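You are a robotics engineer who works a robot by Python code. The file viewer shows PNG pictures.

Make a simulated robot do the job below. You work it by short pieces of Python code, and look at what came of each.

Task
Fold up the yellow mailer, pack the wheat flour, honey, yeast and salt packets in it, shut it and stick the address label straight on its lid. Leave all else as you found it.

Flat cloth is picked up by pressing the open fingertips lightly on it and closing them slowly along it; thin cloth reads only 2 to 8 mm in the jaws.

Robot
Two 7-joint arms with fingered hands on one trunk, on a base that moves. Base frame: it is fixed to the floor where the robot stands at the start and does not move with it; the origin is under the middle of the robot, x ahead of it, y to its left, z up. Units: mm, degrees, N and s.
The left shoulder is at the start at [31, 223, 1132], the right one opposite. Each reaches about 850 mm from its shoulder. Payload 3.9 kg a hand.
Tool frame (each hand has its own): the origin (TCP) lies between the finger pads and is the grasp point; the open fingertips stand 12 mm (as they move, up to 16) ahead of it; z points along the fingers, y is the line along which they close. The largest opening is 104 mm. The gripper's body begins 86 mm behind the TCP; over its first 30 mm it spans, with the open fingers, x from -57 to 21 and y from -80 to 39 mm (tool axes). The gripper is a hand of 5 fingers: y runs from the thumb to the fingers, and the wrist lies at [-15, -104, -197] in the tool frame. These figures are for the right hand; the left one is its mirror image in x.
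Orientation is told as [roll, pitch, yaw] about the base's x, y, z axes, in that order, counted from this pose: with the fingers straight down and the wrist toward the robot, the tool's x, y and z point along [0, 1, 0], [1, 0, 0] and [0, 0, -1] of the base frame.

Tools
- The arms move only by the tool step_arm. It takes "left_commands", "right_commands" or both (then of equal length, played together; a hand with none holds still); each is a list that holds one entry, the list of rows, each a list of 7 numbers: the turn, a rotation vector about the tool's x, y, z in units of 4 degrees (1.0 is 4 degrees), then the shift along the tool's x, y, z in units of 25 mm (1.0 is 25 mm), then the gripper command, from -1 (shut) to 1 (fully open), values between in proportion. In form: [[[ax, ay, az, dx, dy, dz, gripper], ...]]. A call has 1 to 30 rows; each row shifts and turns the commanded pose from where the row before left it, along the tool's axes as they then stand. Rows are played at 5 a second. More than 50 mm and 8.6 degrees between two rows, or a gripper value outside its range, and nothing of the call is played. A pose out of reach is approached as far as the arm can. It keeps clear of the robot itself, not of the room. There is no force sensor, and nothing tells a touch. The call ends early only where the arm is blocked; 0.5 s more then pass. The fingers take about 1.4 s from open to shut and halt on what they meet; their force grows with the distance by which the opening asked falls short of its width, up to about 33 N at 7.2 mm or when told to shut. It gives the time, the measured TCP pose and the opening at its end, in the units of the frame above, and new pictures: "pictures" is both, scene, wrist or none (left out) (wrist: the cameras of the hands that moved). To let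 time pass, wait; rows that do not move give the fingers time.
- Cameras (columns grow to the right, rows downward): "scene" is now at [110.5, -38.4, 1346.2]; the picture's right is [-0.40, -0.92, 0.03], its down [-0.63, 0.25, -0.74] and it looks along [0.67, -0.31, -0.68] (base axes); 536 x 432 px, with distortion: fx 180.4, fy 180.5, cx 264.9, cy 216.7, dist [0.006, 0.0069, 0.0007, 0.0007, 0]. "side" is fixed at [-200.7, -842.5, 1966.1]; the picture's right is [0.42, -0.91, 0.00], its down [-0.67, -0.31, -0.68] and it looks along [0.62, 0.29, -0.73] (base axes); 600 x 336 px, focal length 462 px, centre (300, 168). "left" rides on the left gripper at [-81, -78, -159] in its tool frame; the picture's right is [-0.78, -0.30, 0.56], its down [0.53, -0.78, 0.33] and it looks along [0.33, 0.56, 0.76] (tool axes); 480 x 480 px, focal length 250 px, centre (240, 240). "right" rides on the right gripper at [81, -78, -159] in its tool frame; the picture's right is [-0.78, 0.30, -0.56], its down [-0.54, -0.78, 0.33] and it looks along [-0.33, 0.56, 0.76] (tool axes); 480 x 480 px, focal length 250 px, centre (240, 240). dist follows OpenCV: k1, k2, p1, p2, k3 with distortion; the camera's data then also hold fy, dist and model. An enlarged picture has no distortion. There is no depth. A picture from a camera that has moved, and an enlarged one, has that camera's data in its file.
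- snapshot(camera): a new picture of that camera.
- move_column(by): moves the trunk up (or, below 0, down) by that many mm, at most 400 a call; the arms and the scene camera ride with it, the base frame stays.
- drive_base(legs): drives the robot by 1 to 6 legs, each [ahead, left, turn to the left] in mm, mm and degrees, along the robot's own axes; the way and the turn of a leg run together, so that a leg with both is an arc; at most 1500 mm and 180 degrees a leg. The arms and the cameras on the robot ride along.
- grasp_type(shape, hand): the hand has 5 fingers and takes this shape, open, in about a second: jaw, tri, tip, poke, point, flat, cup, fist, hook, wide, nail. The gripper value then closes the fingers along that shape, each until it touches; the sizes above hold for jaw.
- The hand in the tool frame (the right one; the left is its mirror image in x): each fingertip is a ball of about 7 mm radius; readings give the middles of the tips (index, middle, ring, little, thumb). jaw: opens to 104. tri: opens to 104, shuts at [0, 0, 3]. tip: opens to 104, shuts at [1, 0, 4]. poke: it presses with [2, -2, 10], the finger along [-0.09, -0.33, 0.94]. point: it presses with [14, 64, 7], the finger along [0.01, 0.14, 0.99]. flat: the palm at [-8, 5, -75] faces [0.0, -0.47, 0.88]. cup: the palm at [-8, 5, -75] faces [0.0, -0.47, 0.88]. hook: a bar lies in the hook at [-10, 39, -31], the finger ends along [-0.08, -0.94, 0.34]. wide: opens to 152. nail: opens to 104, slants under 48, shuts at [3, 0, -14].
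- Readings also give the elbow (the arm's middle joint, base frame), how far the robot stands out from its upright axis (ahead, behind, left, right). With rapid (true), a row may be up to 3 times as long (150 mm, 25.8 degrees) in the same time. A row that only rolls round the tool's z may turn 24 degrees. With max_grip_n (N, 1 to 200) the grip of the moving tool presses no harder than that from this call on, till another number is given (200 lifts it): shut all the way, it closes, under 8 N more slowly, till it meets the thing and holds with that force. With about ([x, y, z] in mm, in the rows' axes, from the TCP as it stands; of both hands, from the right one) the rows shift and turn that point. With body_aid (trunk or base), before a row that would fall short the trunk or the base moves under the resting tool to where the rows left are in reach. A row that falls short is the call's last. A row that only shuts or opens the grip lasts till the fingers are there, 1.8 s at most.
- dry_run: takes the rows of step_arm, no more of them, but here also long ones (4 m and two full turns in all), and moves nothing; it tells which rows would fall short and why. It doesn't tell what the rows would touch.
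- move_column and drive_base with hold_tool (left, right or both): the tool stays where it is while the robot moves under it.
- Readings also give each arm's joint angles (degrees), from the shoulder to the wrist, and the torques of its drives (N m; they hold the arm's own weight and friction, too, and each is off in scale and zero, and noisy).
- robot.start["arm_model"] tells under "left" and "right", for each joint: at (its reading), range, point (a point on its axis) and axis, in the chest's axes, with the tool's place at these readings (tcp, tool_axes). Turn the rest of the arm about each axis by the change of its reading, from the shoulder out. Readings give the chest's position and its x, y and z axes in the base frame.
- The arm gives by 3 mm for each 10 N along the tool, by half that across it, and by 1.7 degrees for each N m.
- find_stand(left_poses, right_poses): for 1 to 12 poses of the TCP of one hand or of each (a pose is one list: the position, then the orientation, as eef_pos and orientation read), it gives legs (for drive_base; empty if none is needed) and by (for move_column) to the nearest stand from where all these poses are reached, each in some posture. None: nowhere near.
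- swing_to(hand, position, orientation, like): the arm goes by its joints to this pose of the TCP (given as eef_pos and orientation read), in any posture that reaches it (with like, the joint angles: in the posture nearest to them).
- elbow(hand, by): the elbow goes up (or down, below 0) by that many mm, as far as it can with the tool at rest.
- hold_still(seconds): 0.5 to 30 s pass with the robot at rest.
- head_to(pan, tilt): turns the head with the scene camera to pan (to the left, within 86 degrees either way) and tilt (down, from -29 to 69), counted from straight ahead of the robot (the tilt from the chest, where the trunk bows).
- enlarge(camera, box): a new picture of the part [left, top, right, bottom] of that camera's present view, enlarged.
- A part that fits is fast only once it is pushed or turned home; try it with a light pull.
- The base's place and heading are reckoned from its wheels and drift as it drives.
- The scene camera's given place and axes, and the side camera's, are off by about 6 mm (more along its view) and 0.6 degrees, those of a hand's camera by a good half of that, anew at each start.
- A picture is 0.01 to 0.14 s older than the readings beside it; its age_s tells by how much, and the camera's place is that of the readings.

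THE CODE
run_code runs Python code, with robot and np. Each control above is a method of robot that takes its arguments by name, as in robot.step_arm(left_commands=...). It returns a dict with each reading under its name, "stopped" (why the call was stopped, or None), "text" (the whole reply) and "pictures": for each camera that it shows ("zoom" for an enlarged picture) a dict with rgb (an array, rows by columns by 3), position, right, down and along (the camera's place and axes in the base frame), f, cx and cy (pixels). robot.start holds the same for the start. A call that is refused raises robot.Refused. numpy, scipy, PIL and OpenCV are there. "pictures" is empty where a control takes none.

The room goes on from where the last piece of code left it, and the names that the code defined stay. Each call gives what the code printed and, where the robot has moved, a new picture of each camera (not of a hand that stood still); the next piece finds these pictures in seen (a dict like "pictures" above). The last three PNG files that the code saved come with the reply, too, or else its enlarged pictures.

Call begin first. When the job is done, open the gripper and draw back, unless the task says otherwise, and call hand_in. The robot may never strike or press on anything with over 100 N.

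Request:
begin()

```text
The code runs in /workdir/runs/start0.
time: 0.0
left_eef_pos: [578.4, -2.0, 1086.9]
left_orientation: [0.1, 0.0, 0.0]
left_width: 103.7
left_shape: jaw
left_fingertips: [[-5.6, 57.6, 3.5], [10.3, 59.2, 3.5], [27.4, 59.7, 0.2], [43.6, 56.6, -18.6], [0.7, -59.4, 1.6]]
left_joint angles: [90.7, 6.4, -55.2, 78.7, 43.3, -103.9, 53.3]
left_joint torques: [18.06, -1.93, 3.19, 3.56, -0.58, 0.56, 0.13]
left_elbow: [358.0, 243.4, 1126.4]
right_eef_pos: [310.9, -395.8, 1075.5]
right_orientation: [0.2, 0.0, 0.0]
right_width: 103.6
right_shape: jaw
right_fingertips: [[6.0, 57.9, 3.2], [-10.3, 58.5, 3.5], [-27.7, 58.7, 0.7], [-42.6, 57.2, -18.9], [-0.2, -58.2, 2.2]]
right_joint angles: [44.1, 130.6, -28.8, 132.3, 111.0, -47.5, 22.2]
right_joint torques: [1.06, 8.32, 5.08, -3.53, -0.2, 0.73, 0.02]
right_elbow: [-87.6, -477.8, 1300.2]
trunk travel left (down, up): [-250.0, 141.0]
robot x, y, heading: [-1.1, -1.4, -0.0]
stands out: [655.0, 394.0, 316.0, 556.0]
chest position: [-8.3, -2.0, 1135.2]
chest axes: [[0.9973, 0.0001, -0.0735], [0.0, 1.0, 0.0018], [0.0735, -0.0018, 0.9973]]
head pan, tilt: [-23.5, 38.7]
at 0 s; pictures: scene, right, left, side
```

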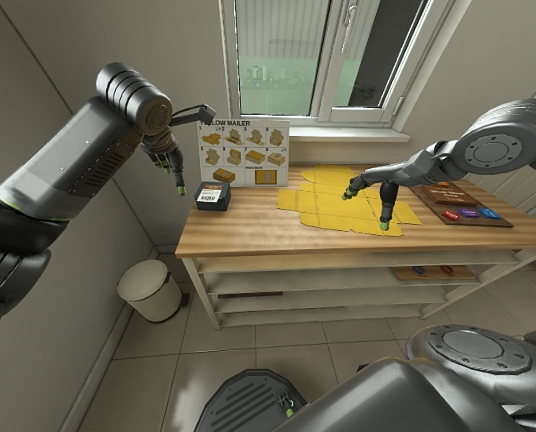

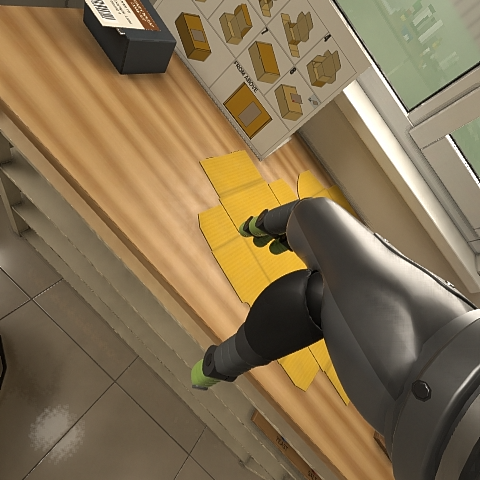

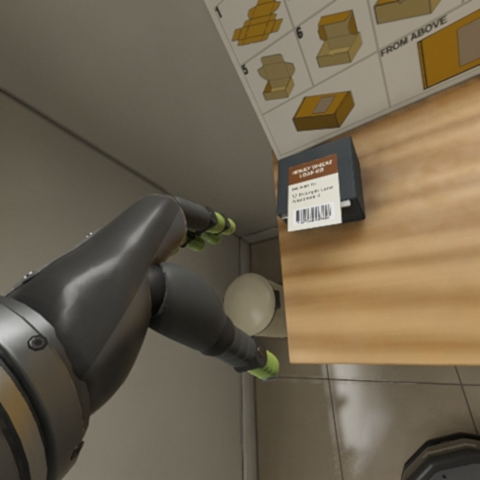

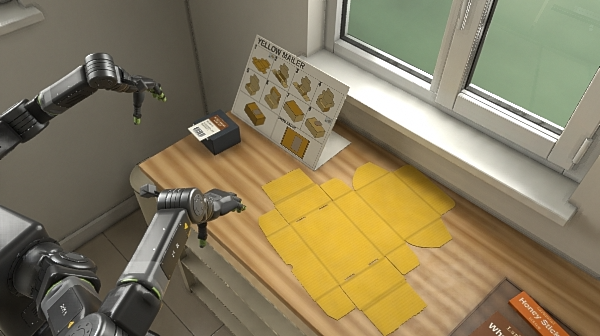

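```python
print(robot.start.keys())
print(robot.start['arm_model'])
from PIL import Image
def save(p,name):
    Image.fromarray(np.asarray(p['rgb']).astype(np.uint8)).save(name)
r=robot.enlarge(camera='scene',box=[195,115,295,195]); save(r['pictures']['zoom'],'a.png'); print(r['text'])
r=robot.enlarge(camera='side',box=[225,25,360,180]); save(r['pictures']['zoom'],'b.png')
r=robot.enlarge(camera='side',box=[250,150,470,336]); save(r['pictures']['zoom'],'c.png')
```

```text
dict_keys(['stopped', 'text', 'time', 'left_eef_pos', 'left_orientation', 'left_width', 'left_shape', 'left_fingertips', 'left_joint angles', 'left_joint torques', 'left_elbow', 'right_eef_pos', 'right_orientation', 'right_width', 'right_shape', 'right_fingertips', 'right_joint angles', 'right_joint torques', 'right_elbow', 'trunk travel left (down, up)', 'robot x, y, heading', 'stands out', 'chest position', 'chest axes', 'head pan, tilt', 'pictures', 'arm_model'])
{'left': {'at': [90.73, 6.39, -55.2, 78.66, 43.34, -103.92, 53.31], 'range': [[-66.0, 170.0], [-23.0, 147.0], [-147.0, 147.0], [2.0, 144.0], [-164.0, 164.0], [-115.0, 115.0], [-172.0, 172.0]], 'point': [[39.5, 155.6, 0.3], [39.5, 225.1, 0.2], [137.2, 236.0, 1.5], [366.7, 245.2, 15.9], [412.7, 175.4, 68.5], [469.8, 15.6, 184.7], [506.1, 15.5, 143.3]], 'axis': [[-0.0001, -1.0, 0.0018], [-0.0132, 0.0018, 0.9999], [-0.9937, -0.1113, -0.0129], [0.0743, -0.5687, -0.8192], [-0.2776, 0.7772, -0.5647], [-0.6033, -0.5985, -0.5271], [-0.6589, 0.0018, 0.7522]], 'slides': [False, False, False, False, False, False, False], 'tcp': [588.5, 0.2, -4.3], 'tool_axes': [[0.0002, 1.0, -0.0022], [0.9973, 0.0, 0.0735], [0.0735, -0.0022, -0.9973]]}, 'right': {'at': [44.08, 130.57, -28.82, 132.3, 110.96, -47.54, 22.22], 'range': [[-66.0, 170.0], [-23.0, 147.0], [-147.0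, 147.0], [2.0, 144.0], [-164.0, 164.0], [-115.0, 115.0], [-172.0, 172.0]], 'point': [[39.5, -151.5, 0.9], [39.4, -221.0, 1.0], [-5.0, -295.6, 47.0], [-91.2, -475.8, 161.4], [6.8, -464.3, 167.4], [203.9, -406.9, 155.4], [240.1, -407.0, 114.0]], 'axis': [[-0.0001, -1.0, 0.0018], [-0.7181, -0.0011, -0.6959], [-0.4527, -0.7587, 0.4684], [-0.117, 0.5714, 0.8123], [0.9585, 0.279, -0.0582], [0.2846, -0.9251, 0.2513], [0.6591, -0.0016, -0.7521]], 'slides': [False, False, False, False, False, False, False], 'tcp': [322.6, -392.3, -33.7], 'tool_axes': [[-0.0002, 1.0, -0.0022], [0.9973, 0.0003, 0.0738], [0.0738, -0.0022, -0.9973]]}}
5.36 times; it has an f, cx and cy of its own
at 0 s; pictures: a.png, b.png, c.png
```

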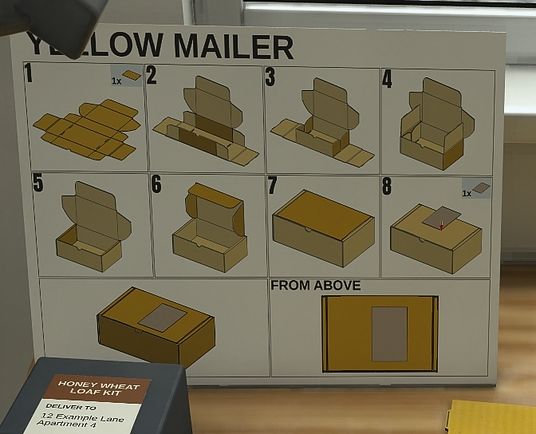

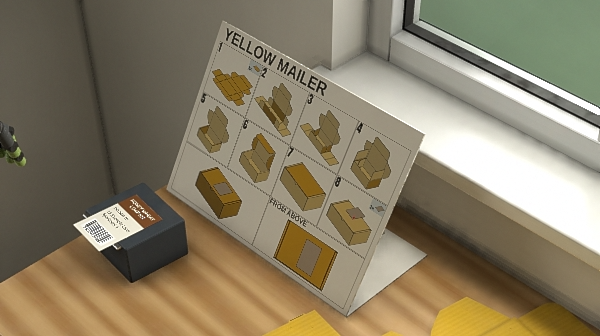

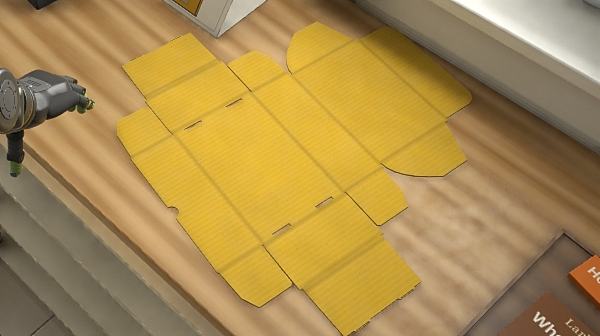

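```python
r=robot.enlarge(camera='scene',box=[198,124,246,150]); save(r['pictures']['zoom'],'a.png'); print(r['text'])
r=robot.enlarge(camera='scene',box=[242,124,290,150]); save(r['pictures']['zoom'],'b.png')
r=robot.enlarge(camera='scene',box=[198,146,290,170]); save(r['pictures']['zoom'],'c.png')
```

```text
11.18 times; it has an f, cx and cy of its own
at 0 s; pictures: a.png, b.png, c.png
```

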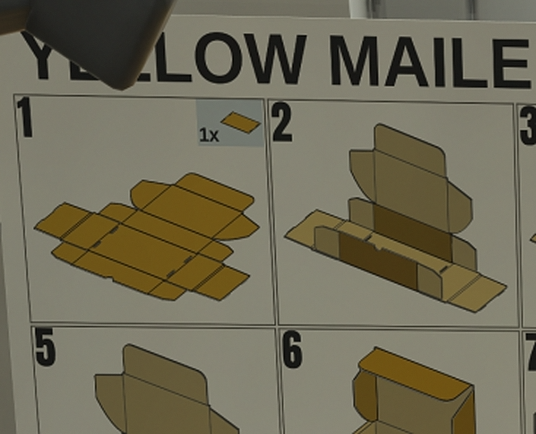

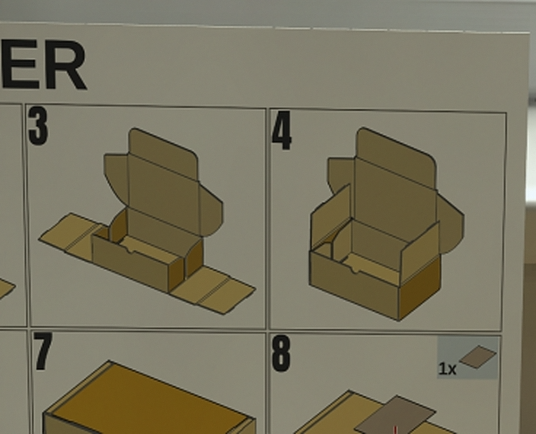

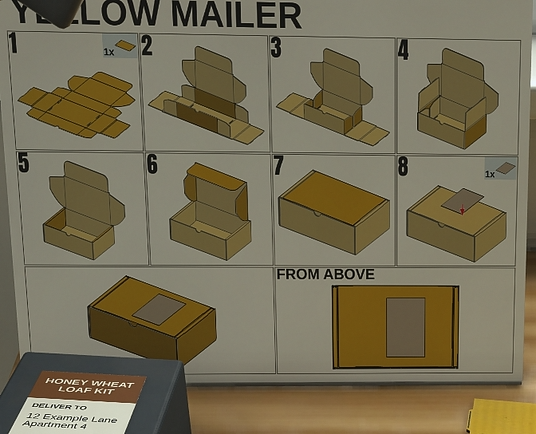

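```python
r=robot.enlarge(camera='scene',box=[405,165,525,240]); save(r['pictures']['zoom'],'a.png'); print(r['text'])
r=robot.enlarge(camera='scene',box=[380,245,490,300]); save(r['pictures']['zoom'],'b.png')
r=robot.enlarge(camera='left',box=[260,120,380,240]); save(r['pictures']['zoom'],'c.png')
```

```text
4.82 times; it has an f, cx and cy of its own
at 0 s; pictures: a.png, b.png, c.png
```

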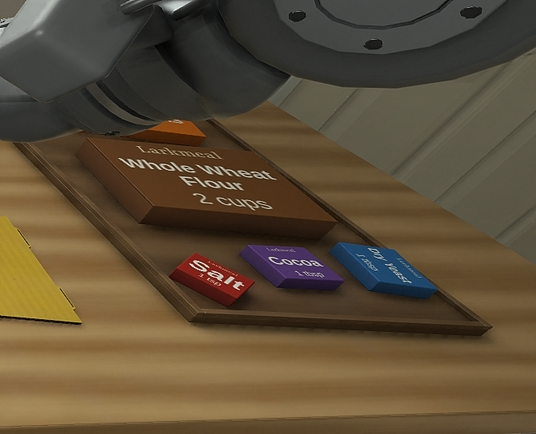

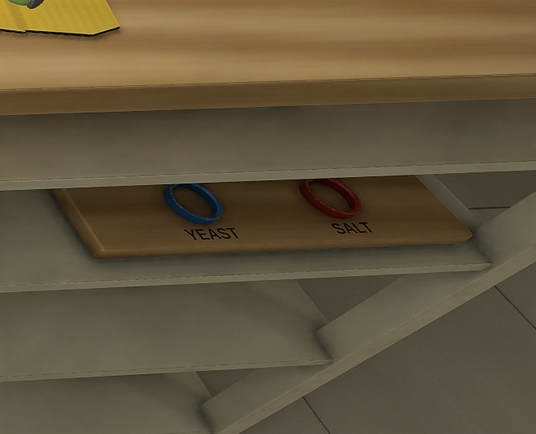

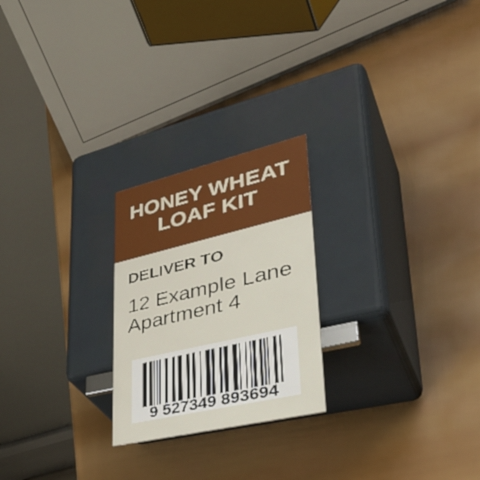

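```python
import cv2, json, time
from scipy.spatial.transform import Rotation as Rot
from PIL import ImageDraw
np.set_printoptions(precision=1,suppress=True,linewidth=160)
for k,v in robot.start['pictures'].items():
    print(k,{a:(b if a!='rgb' else b.shape) for a,b in v.items()})
def ray(p,u,v):
    fx=p['f']; fy=p.get('fy',fx) or fx
    if p.get('dist') is not None:
        K=np.array([[fx,0,p['cx']],[0,fy,p['cy']],[0,0,1.]])
        x,y=cv2.undistortPoints(np.array([[[u,v]]],float),K,np.array(p['dist'],float))[0,0]
    else:
        x=(u-p['cx'])/fx; y=(v-p['cy'])/fy
    d=np.array(p['right'])*x+np.array(p['down'])*y+np.array(p['along'])
    return np.array(p['position'],float), d/np.linalg.norm(d)
def onz(p,u,v,z):
    o,d=ray(p,u,v); return o+d*(z-o[2])/d[2]
def onplane(p,u,v,pt,n):
    o,d=ray(p,u,v); n=np.array(n,float); return o+d*np.dot(np.array(pt)-o,n)/np.dot(d,n)
def tri(*obs):
    A=np.zeros((3,3));b=np.zeros(3); rs=[]
    for p,u,v in obs:
        o,d=ray(p,u,v); M=np.eye(3)-np.outer(d,d); A+=M;b+=M@o; rs.append((o,M))
    X=np.linalg.solve(A,b)
    return X,[round(float(np.linalg.norm(M@(X-o))),1) for o,M in rs]
def proj(p,X):
    d=np.array(X,float)-np.array(p['position'])
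    z=d@np.array(p['along']); x=d@np.array(p['right'])/z; y=d@np.array(p['down'])/z
    if p.get('dist') is not None:
        k1,k2,p1,p2,k3=p['dist']; r2=x*x+y*y; c=1+k1*r2+k2*r2*r2+k3*r2**3
        x,y=x*c+2*p1*x*y+p2*(r2+2*x*x), y*c+p1*(r2+2*y*y)+2*p2*x*y
    return np.array([p['cx']+p['f']*x,p['cy']+(p.get('fy') or p['f'])*y])
def zoom(cam,box,name=None):
    r=robot.enlarge(camera=cam,box=[int(b) for b in box]); p=r['pictures']['zoom']
    if name: save(p,name)
    return p
Z1=zoom('scene',[270,160,430,245],'a.png')
Z2=zoom('side',[250,150,470,336],'b.png')
Z3=zoom('right',[180,130,380,330],'c.png')
print({a:(b if a!='rgb' else b.shape) for a,b in Z1.items()})
```

```text
scene {'position': array([ 110.5,  -38.4, 1346.2]), 'right': array([-0.4, -0.9,  0. ]), 'down': array([-0.6,  0.3, -0.7]), 'along': array([ 0.7, -0.3, -0.7]), 'f': 180.4, 'cx': 264.9, 'cy': 216.7, 'fy': 180.5, 'dist': array([0., 0., 0., 0., 0.]), 'model': 'radial', 'age_s': 0.046, 'rgb': (432, 536, 3)}
right {'position': array([ 233.7, -314.4, 1232.8]), 'right': array([ 0.3, -0.8,  0.6]), 'down': array([-0.8, -0.5, -0.3]), 'along': array([ 0.6, -0.3, -0.8]), 'f': 249.6, 'cx': 240.0, 'cy': 240.0, 'age_s': 0.045, 'rgb': (480, 480, 3)}
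left {'position': array([ 500. ,  -84.8, 1243.9]), 'right': array([-0.3, -0.8, -0.6]), 'down': array([-0.8,  0.5, -0.3]), 'along': array([ 0.6,  0.3, -0.8]), 'f': 249.6, 'cx': 240.0, 'cy': 240.0, 'age_s': 0.022, 'rgb': (480, 480, 3)}
side {'position': array([-200.7, -842.5, 1966.1]), 'right': array([ 0.4, -0.9,  0. ]), 'down': array([-0.7, -0.3, -0.7]), 'along': array([ 0.6,  0.3, -0.7]), 'f': 461.6, 'cx': 300.0, 'cy': 168.0, 'age_s': 0.017, 'rgb': (336, 600, 3)}
{'position': array([ 110.5,  -38.4, 1346.2]), 'right': array([-0.4, -0.9,  0. ]), 'down': array([-0.6,  0.3, -0.7]), 'along': array([ 0.7, -0.3, -0.7]), 'f': 611.3, 'cx': -17.3, 'cy': 265.0, 'age_s': 0.046, 'rgb': (434, 536, 3)}
at 0 s; pictures: a.png, b.png, c.png
```

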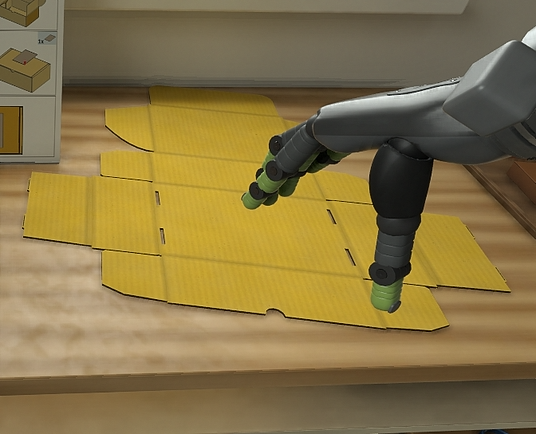

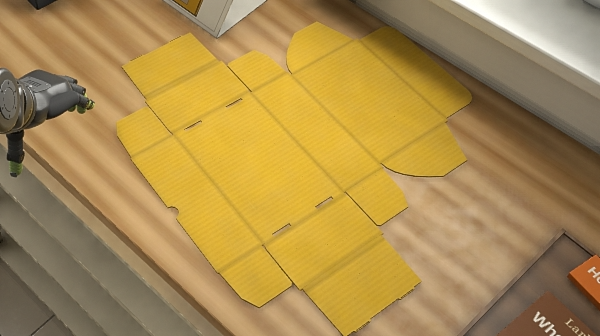

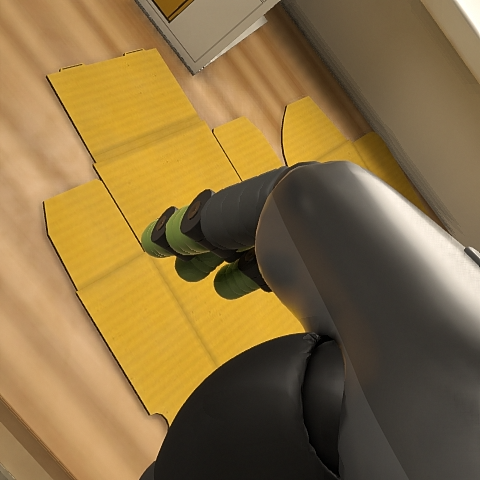

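```python
print(tri((Z1,23,237),(Z2,122,67),(Z3,46,75)))
print(tri((Z1,32,172),(Z2,191,33),(Z3,156,48)))
print(tri((Z1,102,286),(Z2,117,137),(Z3,47,235)))
print(tri((Z1,100,153),(Z2,228,63),(Z3,213,129)))
print(tri((Z1,105,109),(Z2,294,33),(Z3,287,105)))
print(tri((Z1,450,326),(Z2,259,307)))
print(tri((Z1,276,310),(Z2,178,209)))
print(tri((Z1,460,216),(Z2,421,283)))
S=robot.start['pictures']
print(tri((S['scene'],175,253),(S['left'],290,362),(S['side'],135,165)))
```

```text
(array([ 616.3, -330.8,  854. ]), [6.8, 5.1, 2.0])
(array([ 740.9, -405.9,  854. ]), [6.6, 5.0, 1.6])
(array([ 497.5, -389.2,  841.1]), [22.3, 13.3, 12.2])
(array([ 699.1, -495.5,  869.6]), [24.4, 12.6, 12.7])
(array([ 816.9, -575.4,  865.9]), [21.2, 11.4, 10.5])
(array([ 311.7, -712.3,  845.7]), [5.6, 5.6])
(array([ 402.9, -542. ,  850.1]), [5.1, 5.1])
(array([ 444.4, -909.6,  846.6]), [7.2, 7.2])
(array([532.3,  80.9, 860.2]), [7.9, 10.9, 17.6])
at 0 s; pictures: none, as the robot has not moved
```

```python
def projN(p,X):
    d=X-np.array(p['position'])
    z=d@np.array(p['along']); x=d@np.array(p['right'])/z; y=d@np.array(p['down'])/z
    if p.get('dist') is not None:
        k1,k2,p1,p2,k3=p['dist']; r2=x*x+y*y; c=1+k1*r2+k2*r2*r2+k3*r2**3
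        x,y=x*c+2*p1*x*y+p2*(r2+2*x*x), y*c+p1*(r2+2*y*y)+2*p2*x*y
    u=p['cx']+p['f']*x; v=p['cy']+(p.get('fy') or p['f'])*y
    u[z<=0]=-1e4
    return u,v
def ortho(p,z,xr,yr,s=1.0,grid=100,name=None,T=None):
    # up = +x , left = +y ; T: optional (R,o) frame
    xs=np.arange(xr[1],xr[0],-1/s); ys=np.arange(yr[1],yr[0],-1/s)
    X,Y=np.meshgrid(xs,ys,indexing='ij')
    P=np.stack([X,Y,np.full_like(X,z)],-1)
    if T is not None: P=P@T[0].T+T[1]
    u,v=projN(p,P)
    im=cv2.remap(np.asarray(p['rgb']).astype(np.uint8),u.astype(np.float32),v.astype(np.float32),cv2.INTER_CUBIC)
    I=Image.fromarray(im); D=ImageDraw.Draw(I,'RGBA')
    if grid:
        for x in np.arange(np.ceil(xr[0]/grid)*grid,xr[1],grid):
            r=(xr[1]-x)*s; D.line([(0,r),(I.width,r)],fill=(0,255,255,90)); D.text((2,r),str(int(x)),fill=(255,255,255))
        for y in np.arange(np.ceil(yr[0]/grid)*grid,yr[1],grid):
            c=(yr[1]-y)*s; D.line([(c,0),(c,I.height)],fill=(0,255,255,90)); D.text((c+2,2),str(int(y)),fill=(255,255,255))
    if name: I.save(name)
    return I
ortho(S['side'],850,(0,1100),(-1400,200),0.7,name='a.png')
ortho(S['scene'],850,(-200,1100),(-1600,200),0.6,name='b.png')
```

```text
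at 0 s; pictures: a.png, b.png
```

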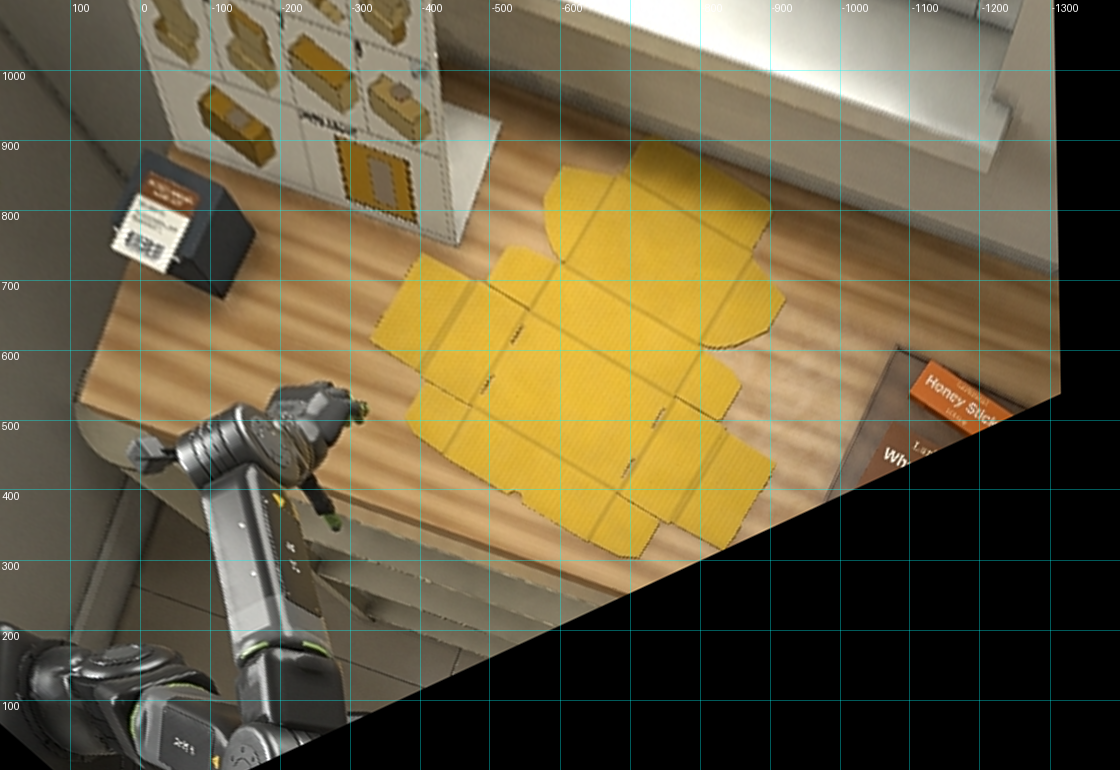

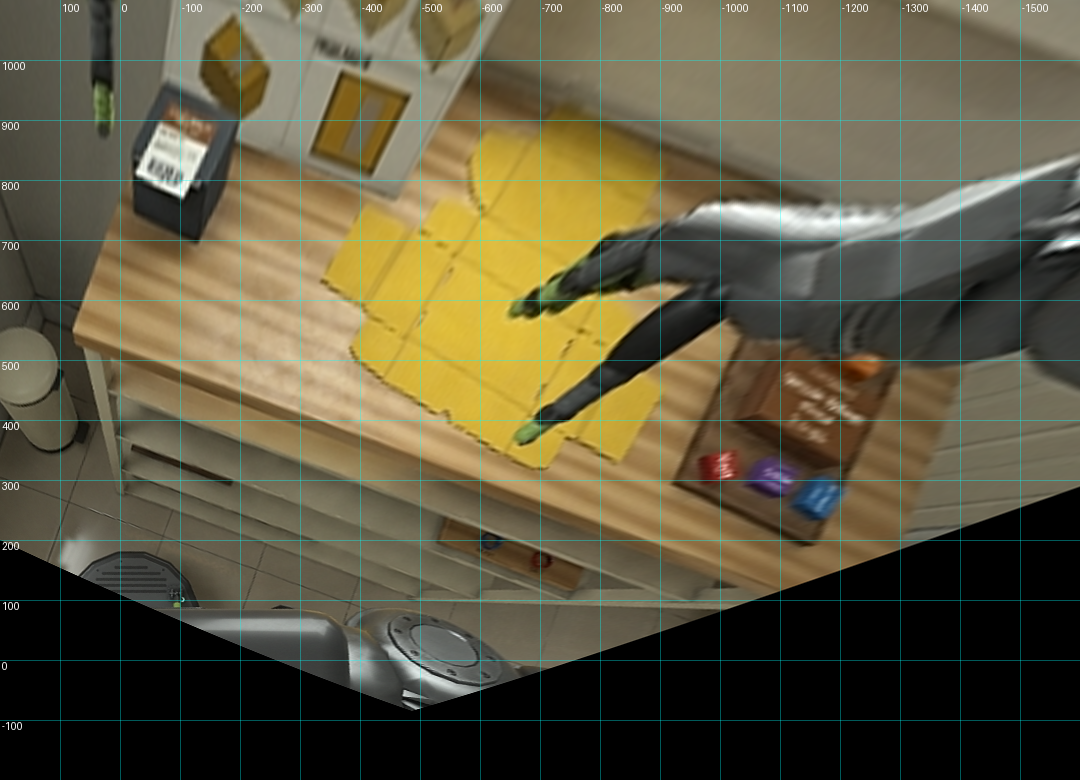

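```python
r=robot.head_to(pan=-80,tilt=45); save(r['pictures']['scene'],'a.png'); H1=r['pictures']['scene']
r=robot.head_to(pan=0,tilt=69); save(r['pictures']['scene'],'b.png'); H2=r['pictures']['scene']
r=robot.head_to(pan=70,tilt=45); save(r['pictures']['scene'],'c.png'); H3=r['pictures']['scene']
print(r['text'])
```

```text
time: 5.4
left_eef_pos: [578.3, -1.8, 1087.1]
left_orientation: [0.1, 0.0, 0.0]
left_width: 103.7
left_shape: jaw
left_fingertips: [[-5.6, 57.6, 3.5], [10.3, 59.2, 3.5], [27.4, 59.7, 0.2], [43.6, 56.6, -18.6], [0.7, -59.4, 1.6]]
left_joint angles: [90.8, 6.4, -55.2, 78.6, 43.4, -104.0, 53.3]
left_joint torques: [18.13, -2.21, 3.08, 3.59, -0.56, 0.56, 0.11]
left_elbow: [358.0, 243.4, 1126.4]
right_eef_pos: [310.7, -395.7, 1075.4]
right_orientation: [0.2, 0.0, 0.0]
right_width: 103.6
right_shape: jaw
right_fingertips: [[6.0, 57.9, 3.2], [-10.3, 58.5, 3.5], [-27.7, 58.7, 0.7], [-42.6, 57.2, -18.9], [-0.2, -58.2, 2.2]]
right_joint angles: [44.1, 130.6, -28.9, 132.3, 111.0, -47.5, 22.2]
right_joint torques: [1.06, 7.7, 5.14, -3.57, -0.22, 0.73, 0.05]
right_elbow: [-85.4, -478.0, 1301.9]
trunk travel left (down, up): [-250.0, 141.0]
robot x, y, heading: [-1.1, -1.4, -0.0]
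stands out: [655.0, 394.0, 316.0, 556.0]
chest position: [-8.4, -2.0, 1135.2]
chest axes: [[0.9973, 0.0001, -0.0735], [0.0, 1.0, 0.0017], [0.0735, -0.0017, 0.9973]]
head pan, tilt: [70.0, 45.0]
at 5 s; pictures: scene, side, a.png, b.png, c.png
```

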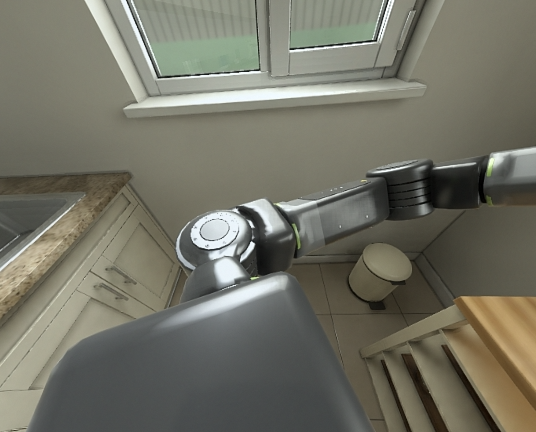

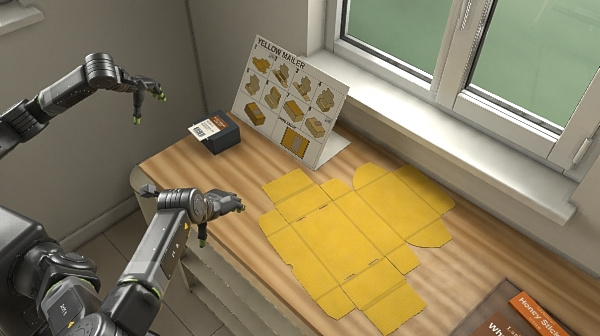

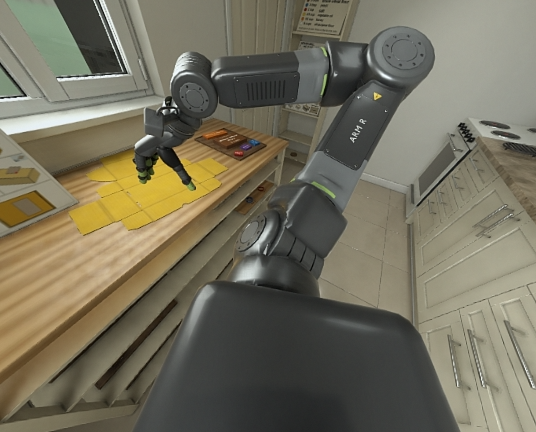

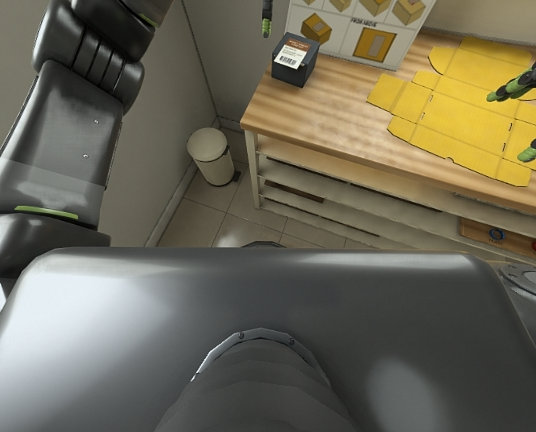

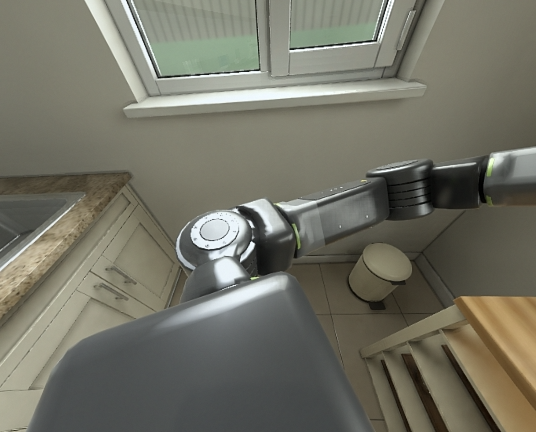

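```python
th=np.radians(-19.4); nT=np.array([np.cos(th),np.sin(th),0]); tT=np.array([-np.sin(th),np.cos(th),0])
def tt(X): return np.array([X@nT,X@tT,X[2]])
for (p,u,v,z) in [(H1,418,320,0),(H1,410,225,0),(H1,478,137,900),(H1,535,222,900),(H3,130,176,900),(H3,0,325,900),(H3,455,298,850),(H3,536,430,850),(H1,288,142,850),(H1,0,385,850),(H2,240,121,850),(H2,536,205,850),(H2,255,207,0),(S['scene'],245,370,300),(S['scene'],245,370,400),(S['scene'],245,370,200)]:
    X=onz(p,u,v,z); print(u,v,X,tt(X))
R0=np.array([[0,1,0],[1,0,0],[0,0,-1.]]).T
def RofO(o): return Rot.from_euler('xyz',o,degrees=True).as_matrix()@R0
def OofR(R): return Rot.from_matrix(R@R0.T).as_euler('xyz',degrees=True)
```

```text
418 320 [-1045.   -660.3     0. ] [-766.3 -969.9    0. ]
410 225 [-1360.1 -1647.7     0. ] [ -735.6 -2005.9     0. ]
478 137 [-1263.1 -1673.1   900. ] [ -635.6 -1997.7   900. ]
535 222 [-896.9 -734.4  900. ] [-602.1 -990.6  900. ]
130 176 [-323.1  991.3  900. ] [-634.   827.7  900. ]
0 325 [-503.8  409.3  900. ] [-611.1  218.7  900. ]
455 298 [515.2  87.5 850. ] [456.9 253.6 850. ]
536 430 [421.2 -86.7 850. ] [426.1  58.2 850. ]
288 142 [   62.2 -1266.5   850. ] [  479.4 -1174.    850. ]
0 385 [482.1 -33.1 850. ] [465.7 128.9 850. ]
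240 121 [541.8  77.9 850. ] [485.2 253.5 850. ]
536 205 [ 256.4 -703.   850. ] [ 475.4 -577.9  850. ]
255 207 [564.3  76.8   0. ] [506.8 259.8   0. ]
245 370 [257.6 -37.1 300. ] [255.3  50.5 300. ]
245 370 [243.5 -37.3 400. ] [242.1  45.7 400. ]
245 370 [271.6 -37.  200. ] [268.5  55.3 200. ]
at 5 s; pictures: none, as the robot has not moved
```

```python
ST={'r':r}
GR={'left':1.0,'right':1.0}
CMD={}
def upd(r,resync=()):
    ST['r']=r
    for h in resync: CMD[h]=meas(h)
    return r
def meas(h):
    r=ST['r']; return np.array(r[h+'_eef_pos'],float),RofO(r[h+'_orientation'])
for h in GR: CMD[h]=meas(h)
def g_of(w): return float(np.clip(w/104*2-1,-1,1))
def interp(a,b,t):
    return a[0]+(b[0]-a[0])*t, a[1]@Rot.from_rotvec(Rot.from_matrix(a[1].T@b[1]).as_rotvec()*t).as_matrix()
def nsteps(a,b,v,w):
    return max(1,int(np.ceil(max(np.linalg.norm(b[0]-a[0])/v,np.degrees(Rot.from_matrix(a[1].T@b[1]).magnitude())/w)-1e-6)))
def rows_from(start,poses,gs):
    rows=[];c=start
    for P,g in zip(poses,gs):
        w=np.degrees(Rot.from_matrix(c[1].T@P[1]).as_rotvec())/4
        d=c[1].T@(P[0]-c[0])/25
        rows.append([float(x) for x in w]+[float(x) for x in d]+[float(g)]); c=P
    return rows
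def plan(way,v=30,w=6):
    # way: {hand:[(p,R[,g]),...]} equal length ; returns dense
    hs=list(way); n=len(way[hs[0]]); cur={h:CMD[h] for h in hs}; g={h:GR[h] for h in hs}
    P={h:[] for h in hs}; G={h:[] for h in hs}
    for i in range(n):
        tg={h:(np.array(way[h][i][0],float),way[h][i][1]) for h in hs}
        k=max(nsteps(cur[h],tg[h],v,w) for h in hs)
        for h in hs:
            g1=way[h][i][2] if len(way[h][i])>2 and way[h][i][2] is not None else g[h]
            for j in range(1,k+1):
                P[h].append(interp(cur[h],tg[h],j/k)); G[h].append(g[h]+(g1-g[h])*j/k)
            cur[h]=tg[h]; g[h]=g1
    return P,G
def go(left=None,right=None,v=30,w=6,quiet=False,**kw):
    way={h:(x if isinstance(x,list) else [x]) for h,x in (('left',left),('right',right)) if x is not None}
    P,G=plan(way,v,w); hs=list(way); N=len(P[hs[0]])
    for i in range(0,N,30):
        a={h+'_commands':[rows_from(CMD[h],P[h][i:i+30],G[h][i:i+30])] for h in hs}
        r=robot.step_arm(**a,**kw); upd(r)
        for h in hs: CMD[h]=P[h][i:i+30][-1]; GR[h]=G[h][i:i+30][-1]
        if r['stopped']:
            print('STOPPED',r['stopped']); 
            for h in hs: print(h,'aim',CMD[h][0],'at',meas(h)[0]); CMD[h]=meas(h)
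            return False
    if not quiet:
        for h in hs:
            m=meas(h); print(h,'at',m[0],np.array(r[h+'_orientation']),'err',m[0]-CMD[h][0],'ang %.1f'%np.degrees(Rot.from_matrix(m[1].T@CMD[h][1]).magnitude()),'w',r[h+'_width'])
    return True
def dry(left=None,right=None,v=45,w=8):
    way={h:(x if isinstance(x,list) else [x]) for h,x in (('left',left),('right',right)) if x is not None}
    hs=list(way)
    a={h+'_commands':[rows_from(CMD[h],[(np.array(x[0],float),x[1]) for x in way[h]],[GR[h]]*len(way[h]))] for h in hs}
    r=robot.dry_run(**a); print(r['text']); return r
def head(pan,tilt,name=None):
    r=robot.head_to(pan=pan,tilt=tilt); upd(r)
    if name: save(r['pictures']['scene'],name)
    return r['pictures']['scene']
def snap(cam,name=None):
    p=robot.snapshot(camera=cam)['pictures'][cam]
    if name: save(p,name)
    return p
head(0,45)
dry(left=([450,230,1130],RofO([0,0,0])),right=([450,-230,1130],RofO([0,0,0])))
go(left=([450,230,1130],RofO([0,0,0])),right=([450,-230,1130],RofO([0,0,0])))
print(ST['r']['text'])
```

```text
every row is in reach
left fingertips at the last pose, as now bent (base frame): [[508.0, 223.0, 1127.0], [509.0, 240.0, 1126.0], [510.0, 257.0, 1130.0], [507.0, 272.0, 1149.0], [391.0, 229.0, 1128.0]]
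right fingertips at the last pose, as now bent (base frame): [[508.0, -223.0, 1128.0], [509.0, -240.0, 1127.0], [509.0, -257.0, 1131.0], [507.0, -272.0, 1150.0], [391.0, -229.0, 1129.0]]
left at [ 450.5  231.  1128.7] [0.1 0.1 0. ] err [ 0.5  1.  -1.3] ang 0.1 w 103.6
right at [ 450.6 -228.5 1129.6] [0.2 0.  0. ] err [ 0.6  1.5 -0.4] ang 0.2 w 103.6
time: 10.2
left_eef_pos: [450.5, 231.0, 1128.7]
left_orientation: [0.1, 0.1, 0.0]
left_width: 103.6
left_shape: jaw
left_fingertips: [[-5.6, 57.6, 3.5], [10.3, 59.2, 3.5], [27.4, 59.7, 0.2], [43.6, 56.6, -18.6], [0.7, -59.4, 1.6]]
left_joint angles: [99.1, 53.4, -56.2, 115.7, 76.0, -104.1, 54.9]
left_joint torques: [13.6, -2.31, 3.51, -0.03, -0.55, 0.52, 0.13]
left_elbow: [238.0, 478.7, 1160.3]
right_eef_pos: [450.6, -228.5, 1129.6]
right_orientation: [0.2, 0.0, 0.0]
right_width: 103.6
right_shape: jaw
right_fingertips: [[6.0, 57.9, 3.2], [-10.3, 58.5, 3.5], [-27.7, 58.7, 0.7], [-42.6, 57.2, -18.9], [-0.2, -58.2, 2.2]]
right_joint angles: [-10.7, 138.3, 32.9, 115.6, 106.4, -53.5, 54.3]
right_joint torques: [8.94, 5.29, 4.86, -4.42, -0.44, 0.37, -0.02]
right_elbow: [112.0, -436.3, 1370.5]
left joints allow a turn about the tool's z of: [160.0, -140.0]
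right joints allow a turn about the tool's z of: [70.0, -150.0]
trunk travel left (down, up): [-250.0, 141.0]
robot x, y, heading: [-1.1, -1.4, -0.0]
stands out: [526.0, 394.0, 553.0, 512.0]
chest position: [-8.5, 0.7, 1134.9]
chest axes: [[0.9973, 0.0001, -0.0738], [-0.0001, 1.0, -0.0002], [0.0738, 0.0002, 0.9973]]
head pan, tilt: [-0.1, 45.0]
at 10 s; pictures: scene, right, left, side
```

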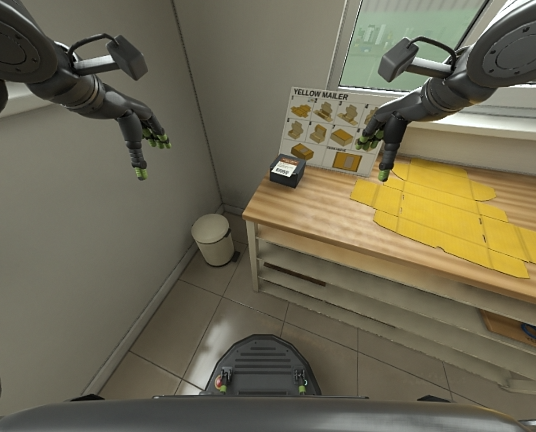

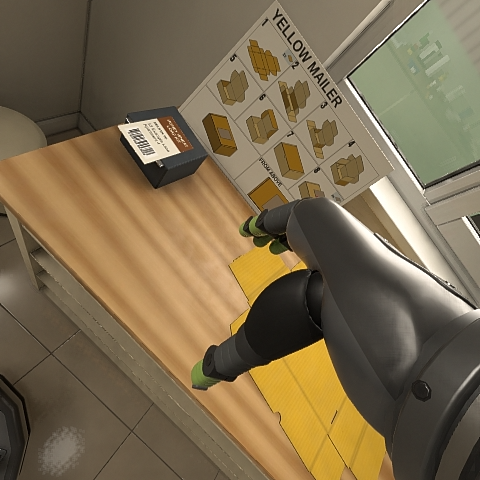

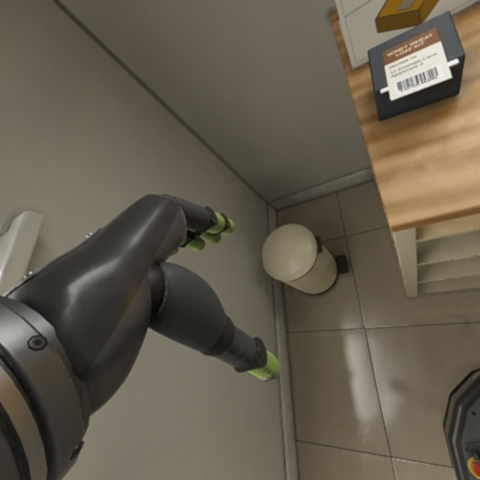

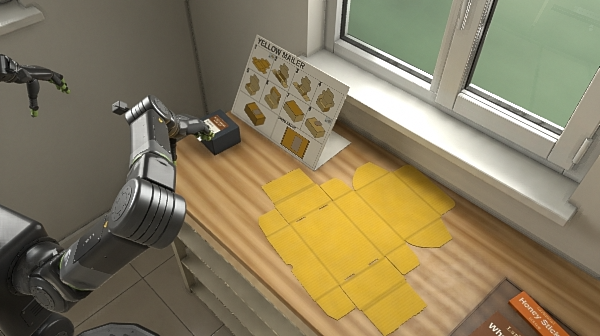

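```python
for z in (200,300,400): print(onz(seen['scene'],262,335,z))
print(tri((seen['scene'],218,382),(seen['left'],476,466)))
r=robot.drive_base(legs=[[0,0,-19.4],[0,-400,0]]); upd(r,('left','right')); print(r['text'])
```

```text
[264.9  15.3 200. ]
[251.5  14.  300. ]
[238.1  12.6 400. ]
(array([ 86.8, 209.3, 232.3]), [1.7, 1.7])
time: 13.9
left_eef_pos: [364.6, -315.9, 1129.2]
left_orientation: [-0.1, 0.1, -19.3]
left_width: 103.6
left_shape: jaw
left_fingertips: [[-5.6, 57.6, 3.5], [10.3, 59.2, 3.5], [27.4, 59.7, 0.2], [43.6, 56.6, -18.6], [0.7, -59.4, 1.6]]
left_joint angles: [99.1, 53.5, -56.2, 115.7, 76.0, -104.1, 54.9]
left_joint torques: [13.38, -2.75, 3.12, -0.73, -0.6, 0.49, 0.16]
left_elbow: [246.1, -16.0, 1160.3]
right_eef_pos: [214.6, -750.6, 1129.7]
right_orientation: [-0.2, 0.1, -19.3]
right_width: 103.6
right_shape: jaw
right_fingertips: [[6.0, 57.9, 3.2], [-10.3, 58.5, 3.5], [-27.7, 58.7, 0.7], [-42.6, 57.2, -18.9], [-0.2, -58.2, 2.2]]
right_joint angles: [-10.7, 138.5, 32.9, 115.6, 106.4, -53.6, 54.2]
right_joint torques: [9.18, 5.52, 4.56, -4.37, -0.62, 0.39, -0.01]
right_elbow: [-172.1, -831.3, 1373.7]
trunk travel left (down, up): [-250.0, 141.0]
robot x, y, heading: [-137.1, -385.5, -19.6]
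stands out: [526.0, 394.0, 555.0, 509.0]
chest position: [-142.6, -382.3, 1135.1]
chest axes: [[0.9409, -0.3306, -0.0738], [0.3314, 0.9435, -0.0015], [0.0701, -0.023, 0.9973]]
head pan, tilt: [-0.1, 45.0]
at 14 s; pictures: scene, right, left, side
```

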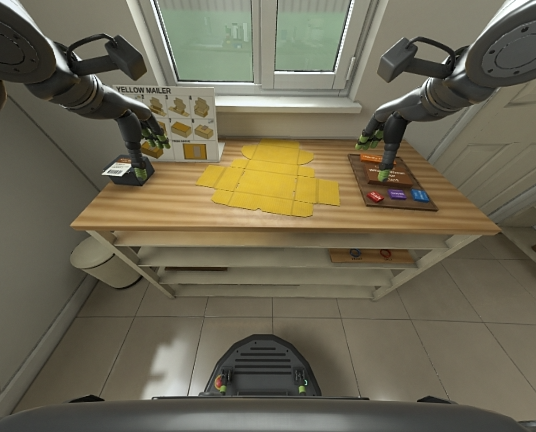

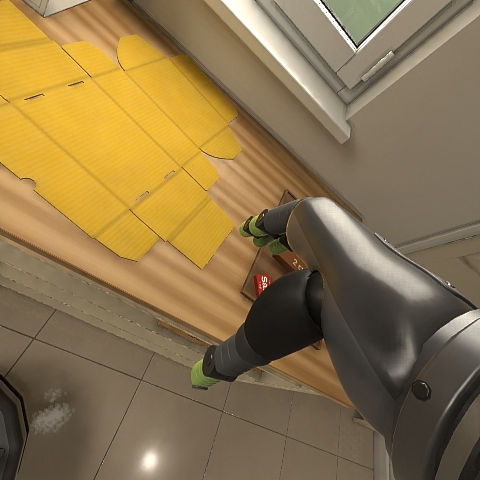

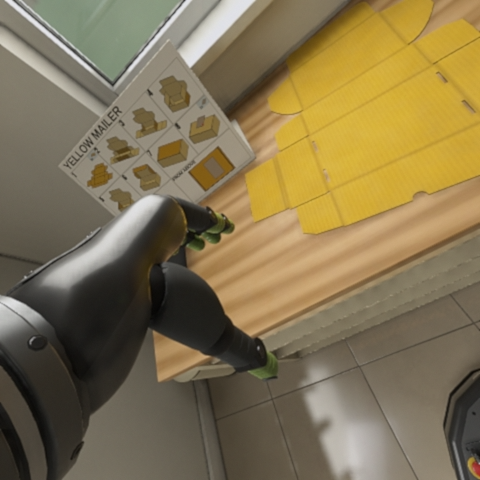

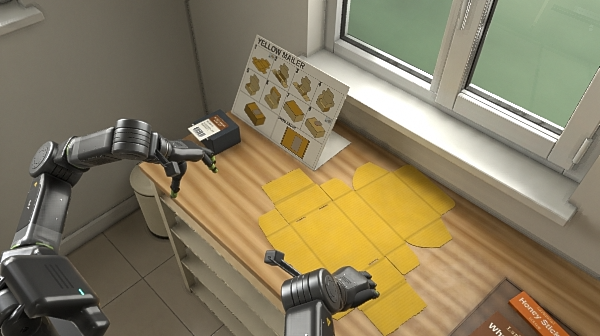

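```python
r=robot.drive_base(legs=[[100,0,0]]); upd(r,('left','right')); print(r['robot x, y, heading'],r['stopped'])
p=r['pictures']['scene']; save(p,'a.png')
Zs=zoom('scene',[170,110,370,250],'b.png')
```

```text
[-38.1, -425.3, -19.5] None
at 16 s; pictures: scene, right, left, side, a.png, b.png
```

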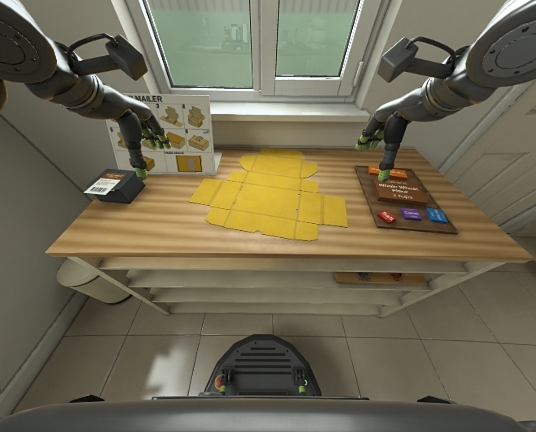

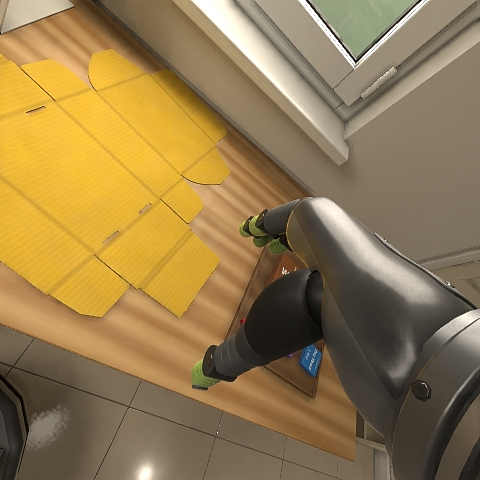

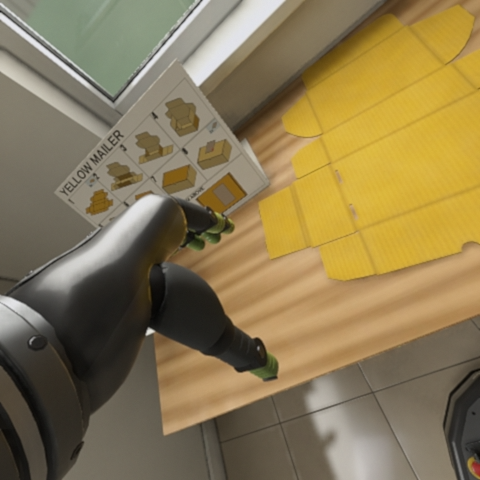

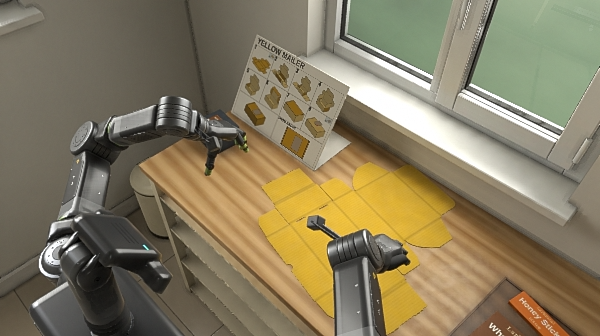

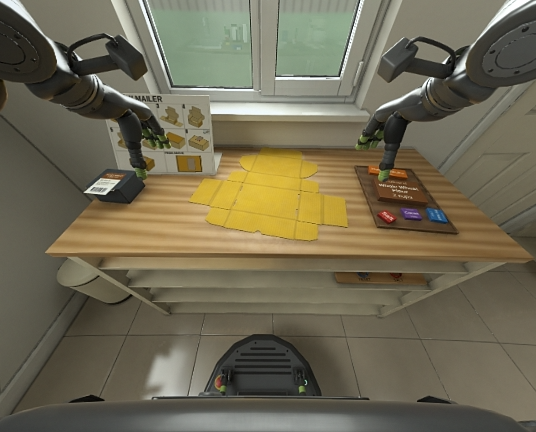

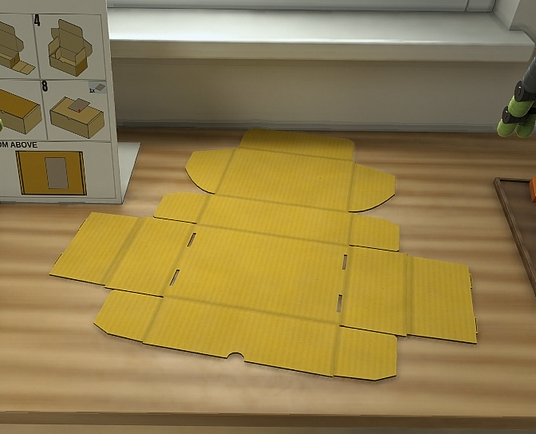

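```python
WR=Rot.from_euler('z',-19.5,degrees=True).as_matrix(); WO=np.array([-38.1,-425.3,850.])
def toW(X): return WR.T@(np.array(X,float)-WO)
def toB(X): return WR@np.array(X,float)+WO
def meas(h):
    r=ST['r']; return toW(r[h+'_eef_pos']),WR.T@RofO(r[h+'_orientation'])
for h in GR: CMD[h]=meas(h)
CAL={}   # cam -> (rotvec in cam axes, shift in cam axes)
def camW(p,cam=None):
    q=dict(p); M=WR.T@np.array([p['right'],p['down'],p['along']],float).T; o=toW(p['position'])
    q['raw']=(M.copy(),o.copy()); q['cam']=cam
    return recal(q)
def recal(q):
    M,o=q['raw']; cam=q['cam']
    if cam in CAL:
        o=o+M@CAL[cam][1]; M=M@Rot.from_rotvec(CAL[cam][0]).as_matrix()
    q['position']=o; q['right'],q['down'],q['along']=M.T
    return q
def zoom(cam,box,name=None):
    r=robot.enlarge(camera=cam,box=[int(b) for b in box]); p=r['pictures']['zoom']
    if name: save(p,name)
    return camW(p,cam)
def snap(cam,name=None):
    p=robot.snapshot(camera=cam)['pictures'][cam]
    if name: save(p,name)
    return camW(p,cam)
def head(pan,tilt,name=None):
    r=robot.head_to(pan=pan,tilt=tilt); upd(r)
    if name: save(r['pictures']['scene'],name)
    return camW(r['pictures']['scene'],'scene')
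def go(left=None,right=None,v=30,w=6,quiet=False,**kw):
    way={h:(x if isinstance(x,list) else [x]) for h,x in (('left',left),('right',right)) if x is not None}
    P,G=plan(way,v,w); hs=list(way); N=len(P[hs[0]])
    for i in range(0,N,30):
        a={h+'_commands':[rows_from(CMD[h],P[h][i:i+30],G[h][i:i+30])] for h in hs}
        r=robot.step_arm(**a,**kw); upd(r)
        for h in hs: CMD[h]=P[h][i:i+30][-1]; GR[h]=G[h][i:i+30][-1]
        if r['stopped']:
            print('STOPPED',r['stopped']); 
            for h in hs: print(h,'aim',CMD[h][0],'at',meas(h)[0]); CMD[h]=meas(h)
            return False
    if not quiet:
        for h in hs:
            m=meas(h); print(h,'at',m[0],OofR(m[1]),'err',m[0]-CMD[h][0],'ang %.1f'%np.degrees(Rot.from_matrix(m[1].T@CMD[h][1]).magnitude()),'w',r[h+'_width'])
    return True
def swing(h,p,R,like=None):
    kw={} if like is None else {'like':[float(x) for x in like]}
    r=robot.swing_to(hand=h,position=[float(x) for x in toB(p)],orientation=[float(x) for x in OofR(WR@R)],**kw); upd(r)
    m=meas(h); CMD[h]=(np.array(p,float),R) if not r['stopped'] else m
    print(h,'swung',m[0],OofR(m[1]),r['stopped'],r[h+'_joint angles'])
def tips(h):
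    p,R=meas(h); return np.array(ST['r'][h+'_fingertips'])@R.T+p
def shape(h,s):
    r=robot.grasp_type(shape=s,hand=h); upd(r); GR[h]=1.0; print(h,s,r[h+'_fingertips'],r[h+'_width'])
def grip(h,g,**kw):
    r=robot.step_arm(**{h+'_commands':[[[0,0,0,0,0,0,float(g)]]]},**kw); upd(r); GR[h]=g; print(h,'w',r[h+'_width'],r[h+'_fingertips'],r['stopped'] or '')
Zs=zoom('scene',[180,140,360,250],'b.png')
ortho(Zs,2,(330,1020),(-380,380),1.3,grid=50,name='a.png')
print(meas('left'),meas('right'))
```

```text
(array([446.1, 238.5, 278.6]), array([[-0.,  1., -0.],
       [ 1.,  0., -0.],
       [ 0., -0., -1.]])) (array([ 449. , -222.2,  279.8]), array([[-0.,  1.,  0.],
       [ 1.,  0., -0.],
       [-0.,  0., -1.]]))
at 16 s; pictures: b.png, a.png
```

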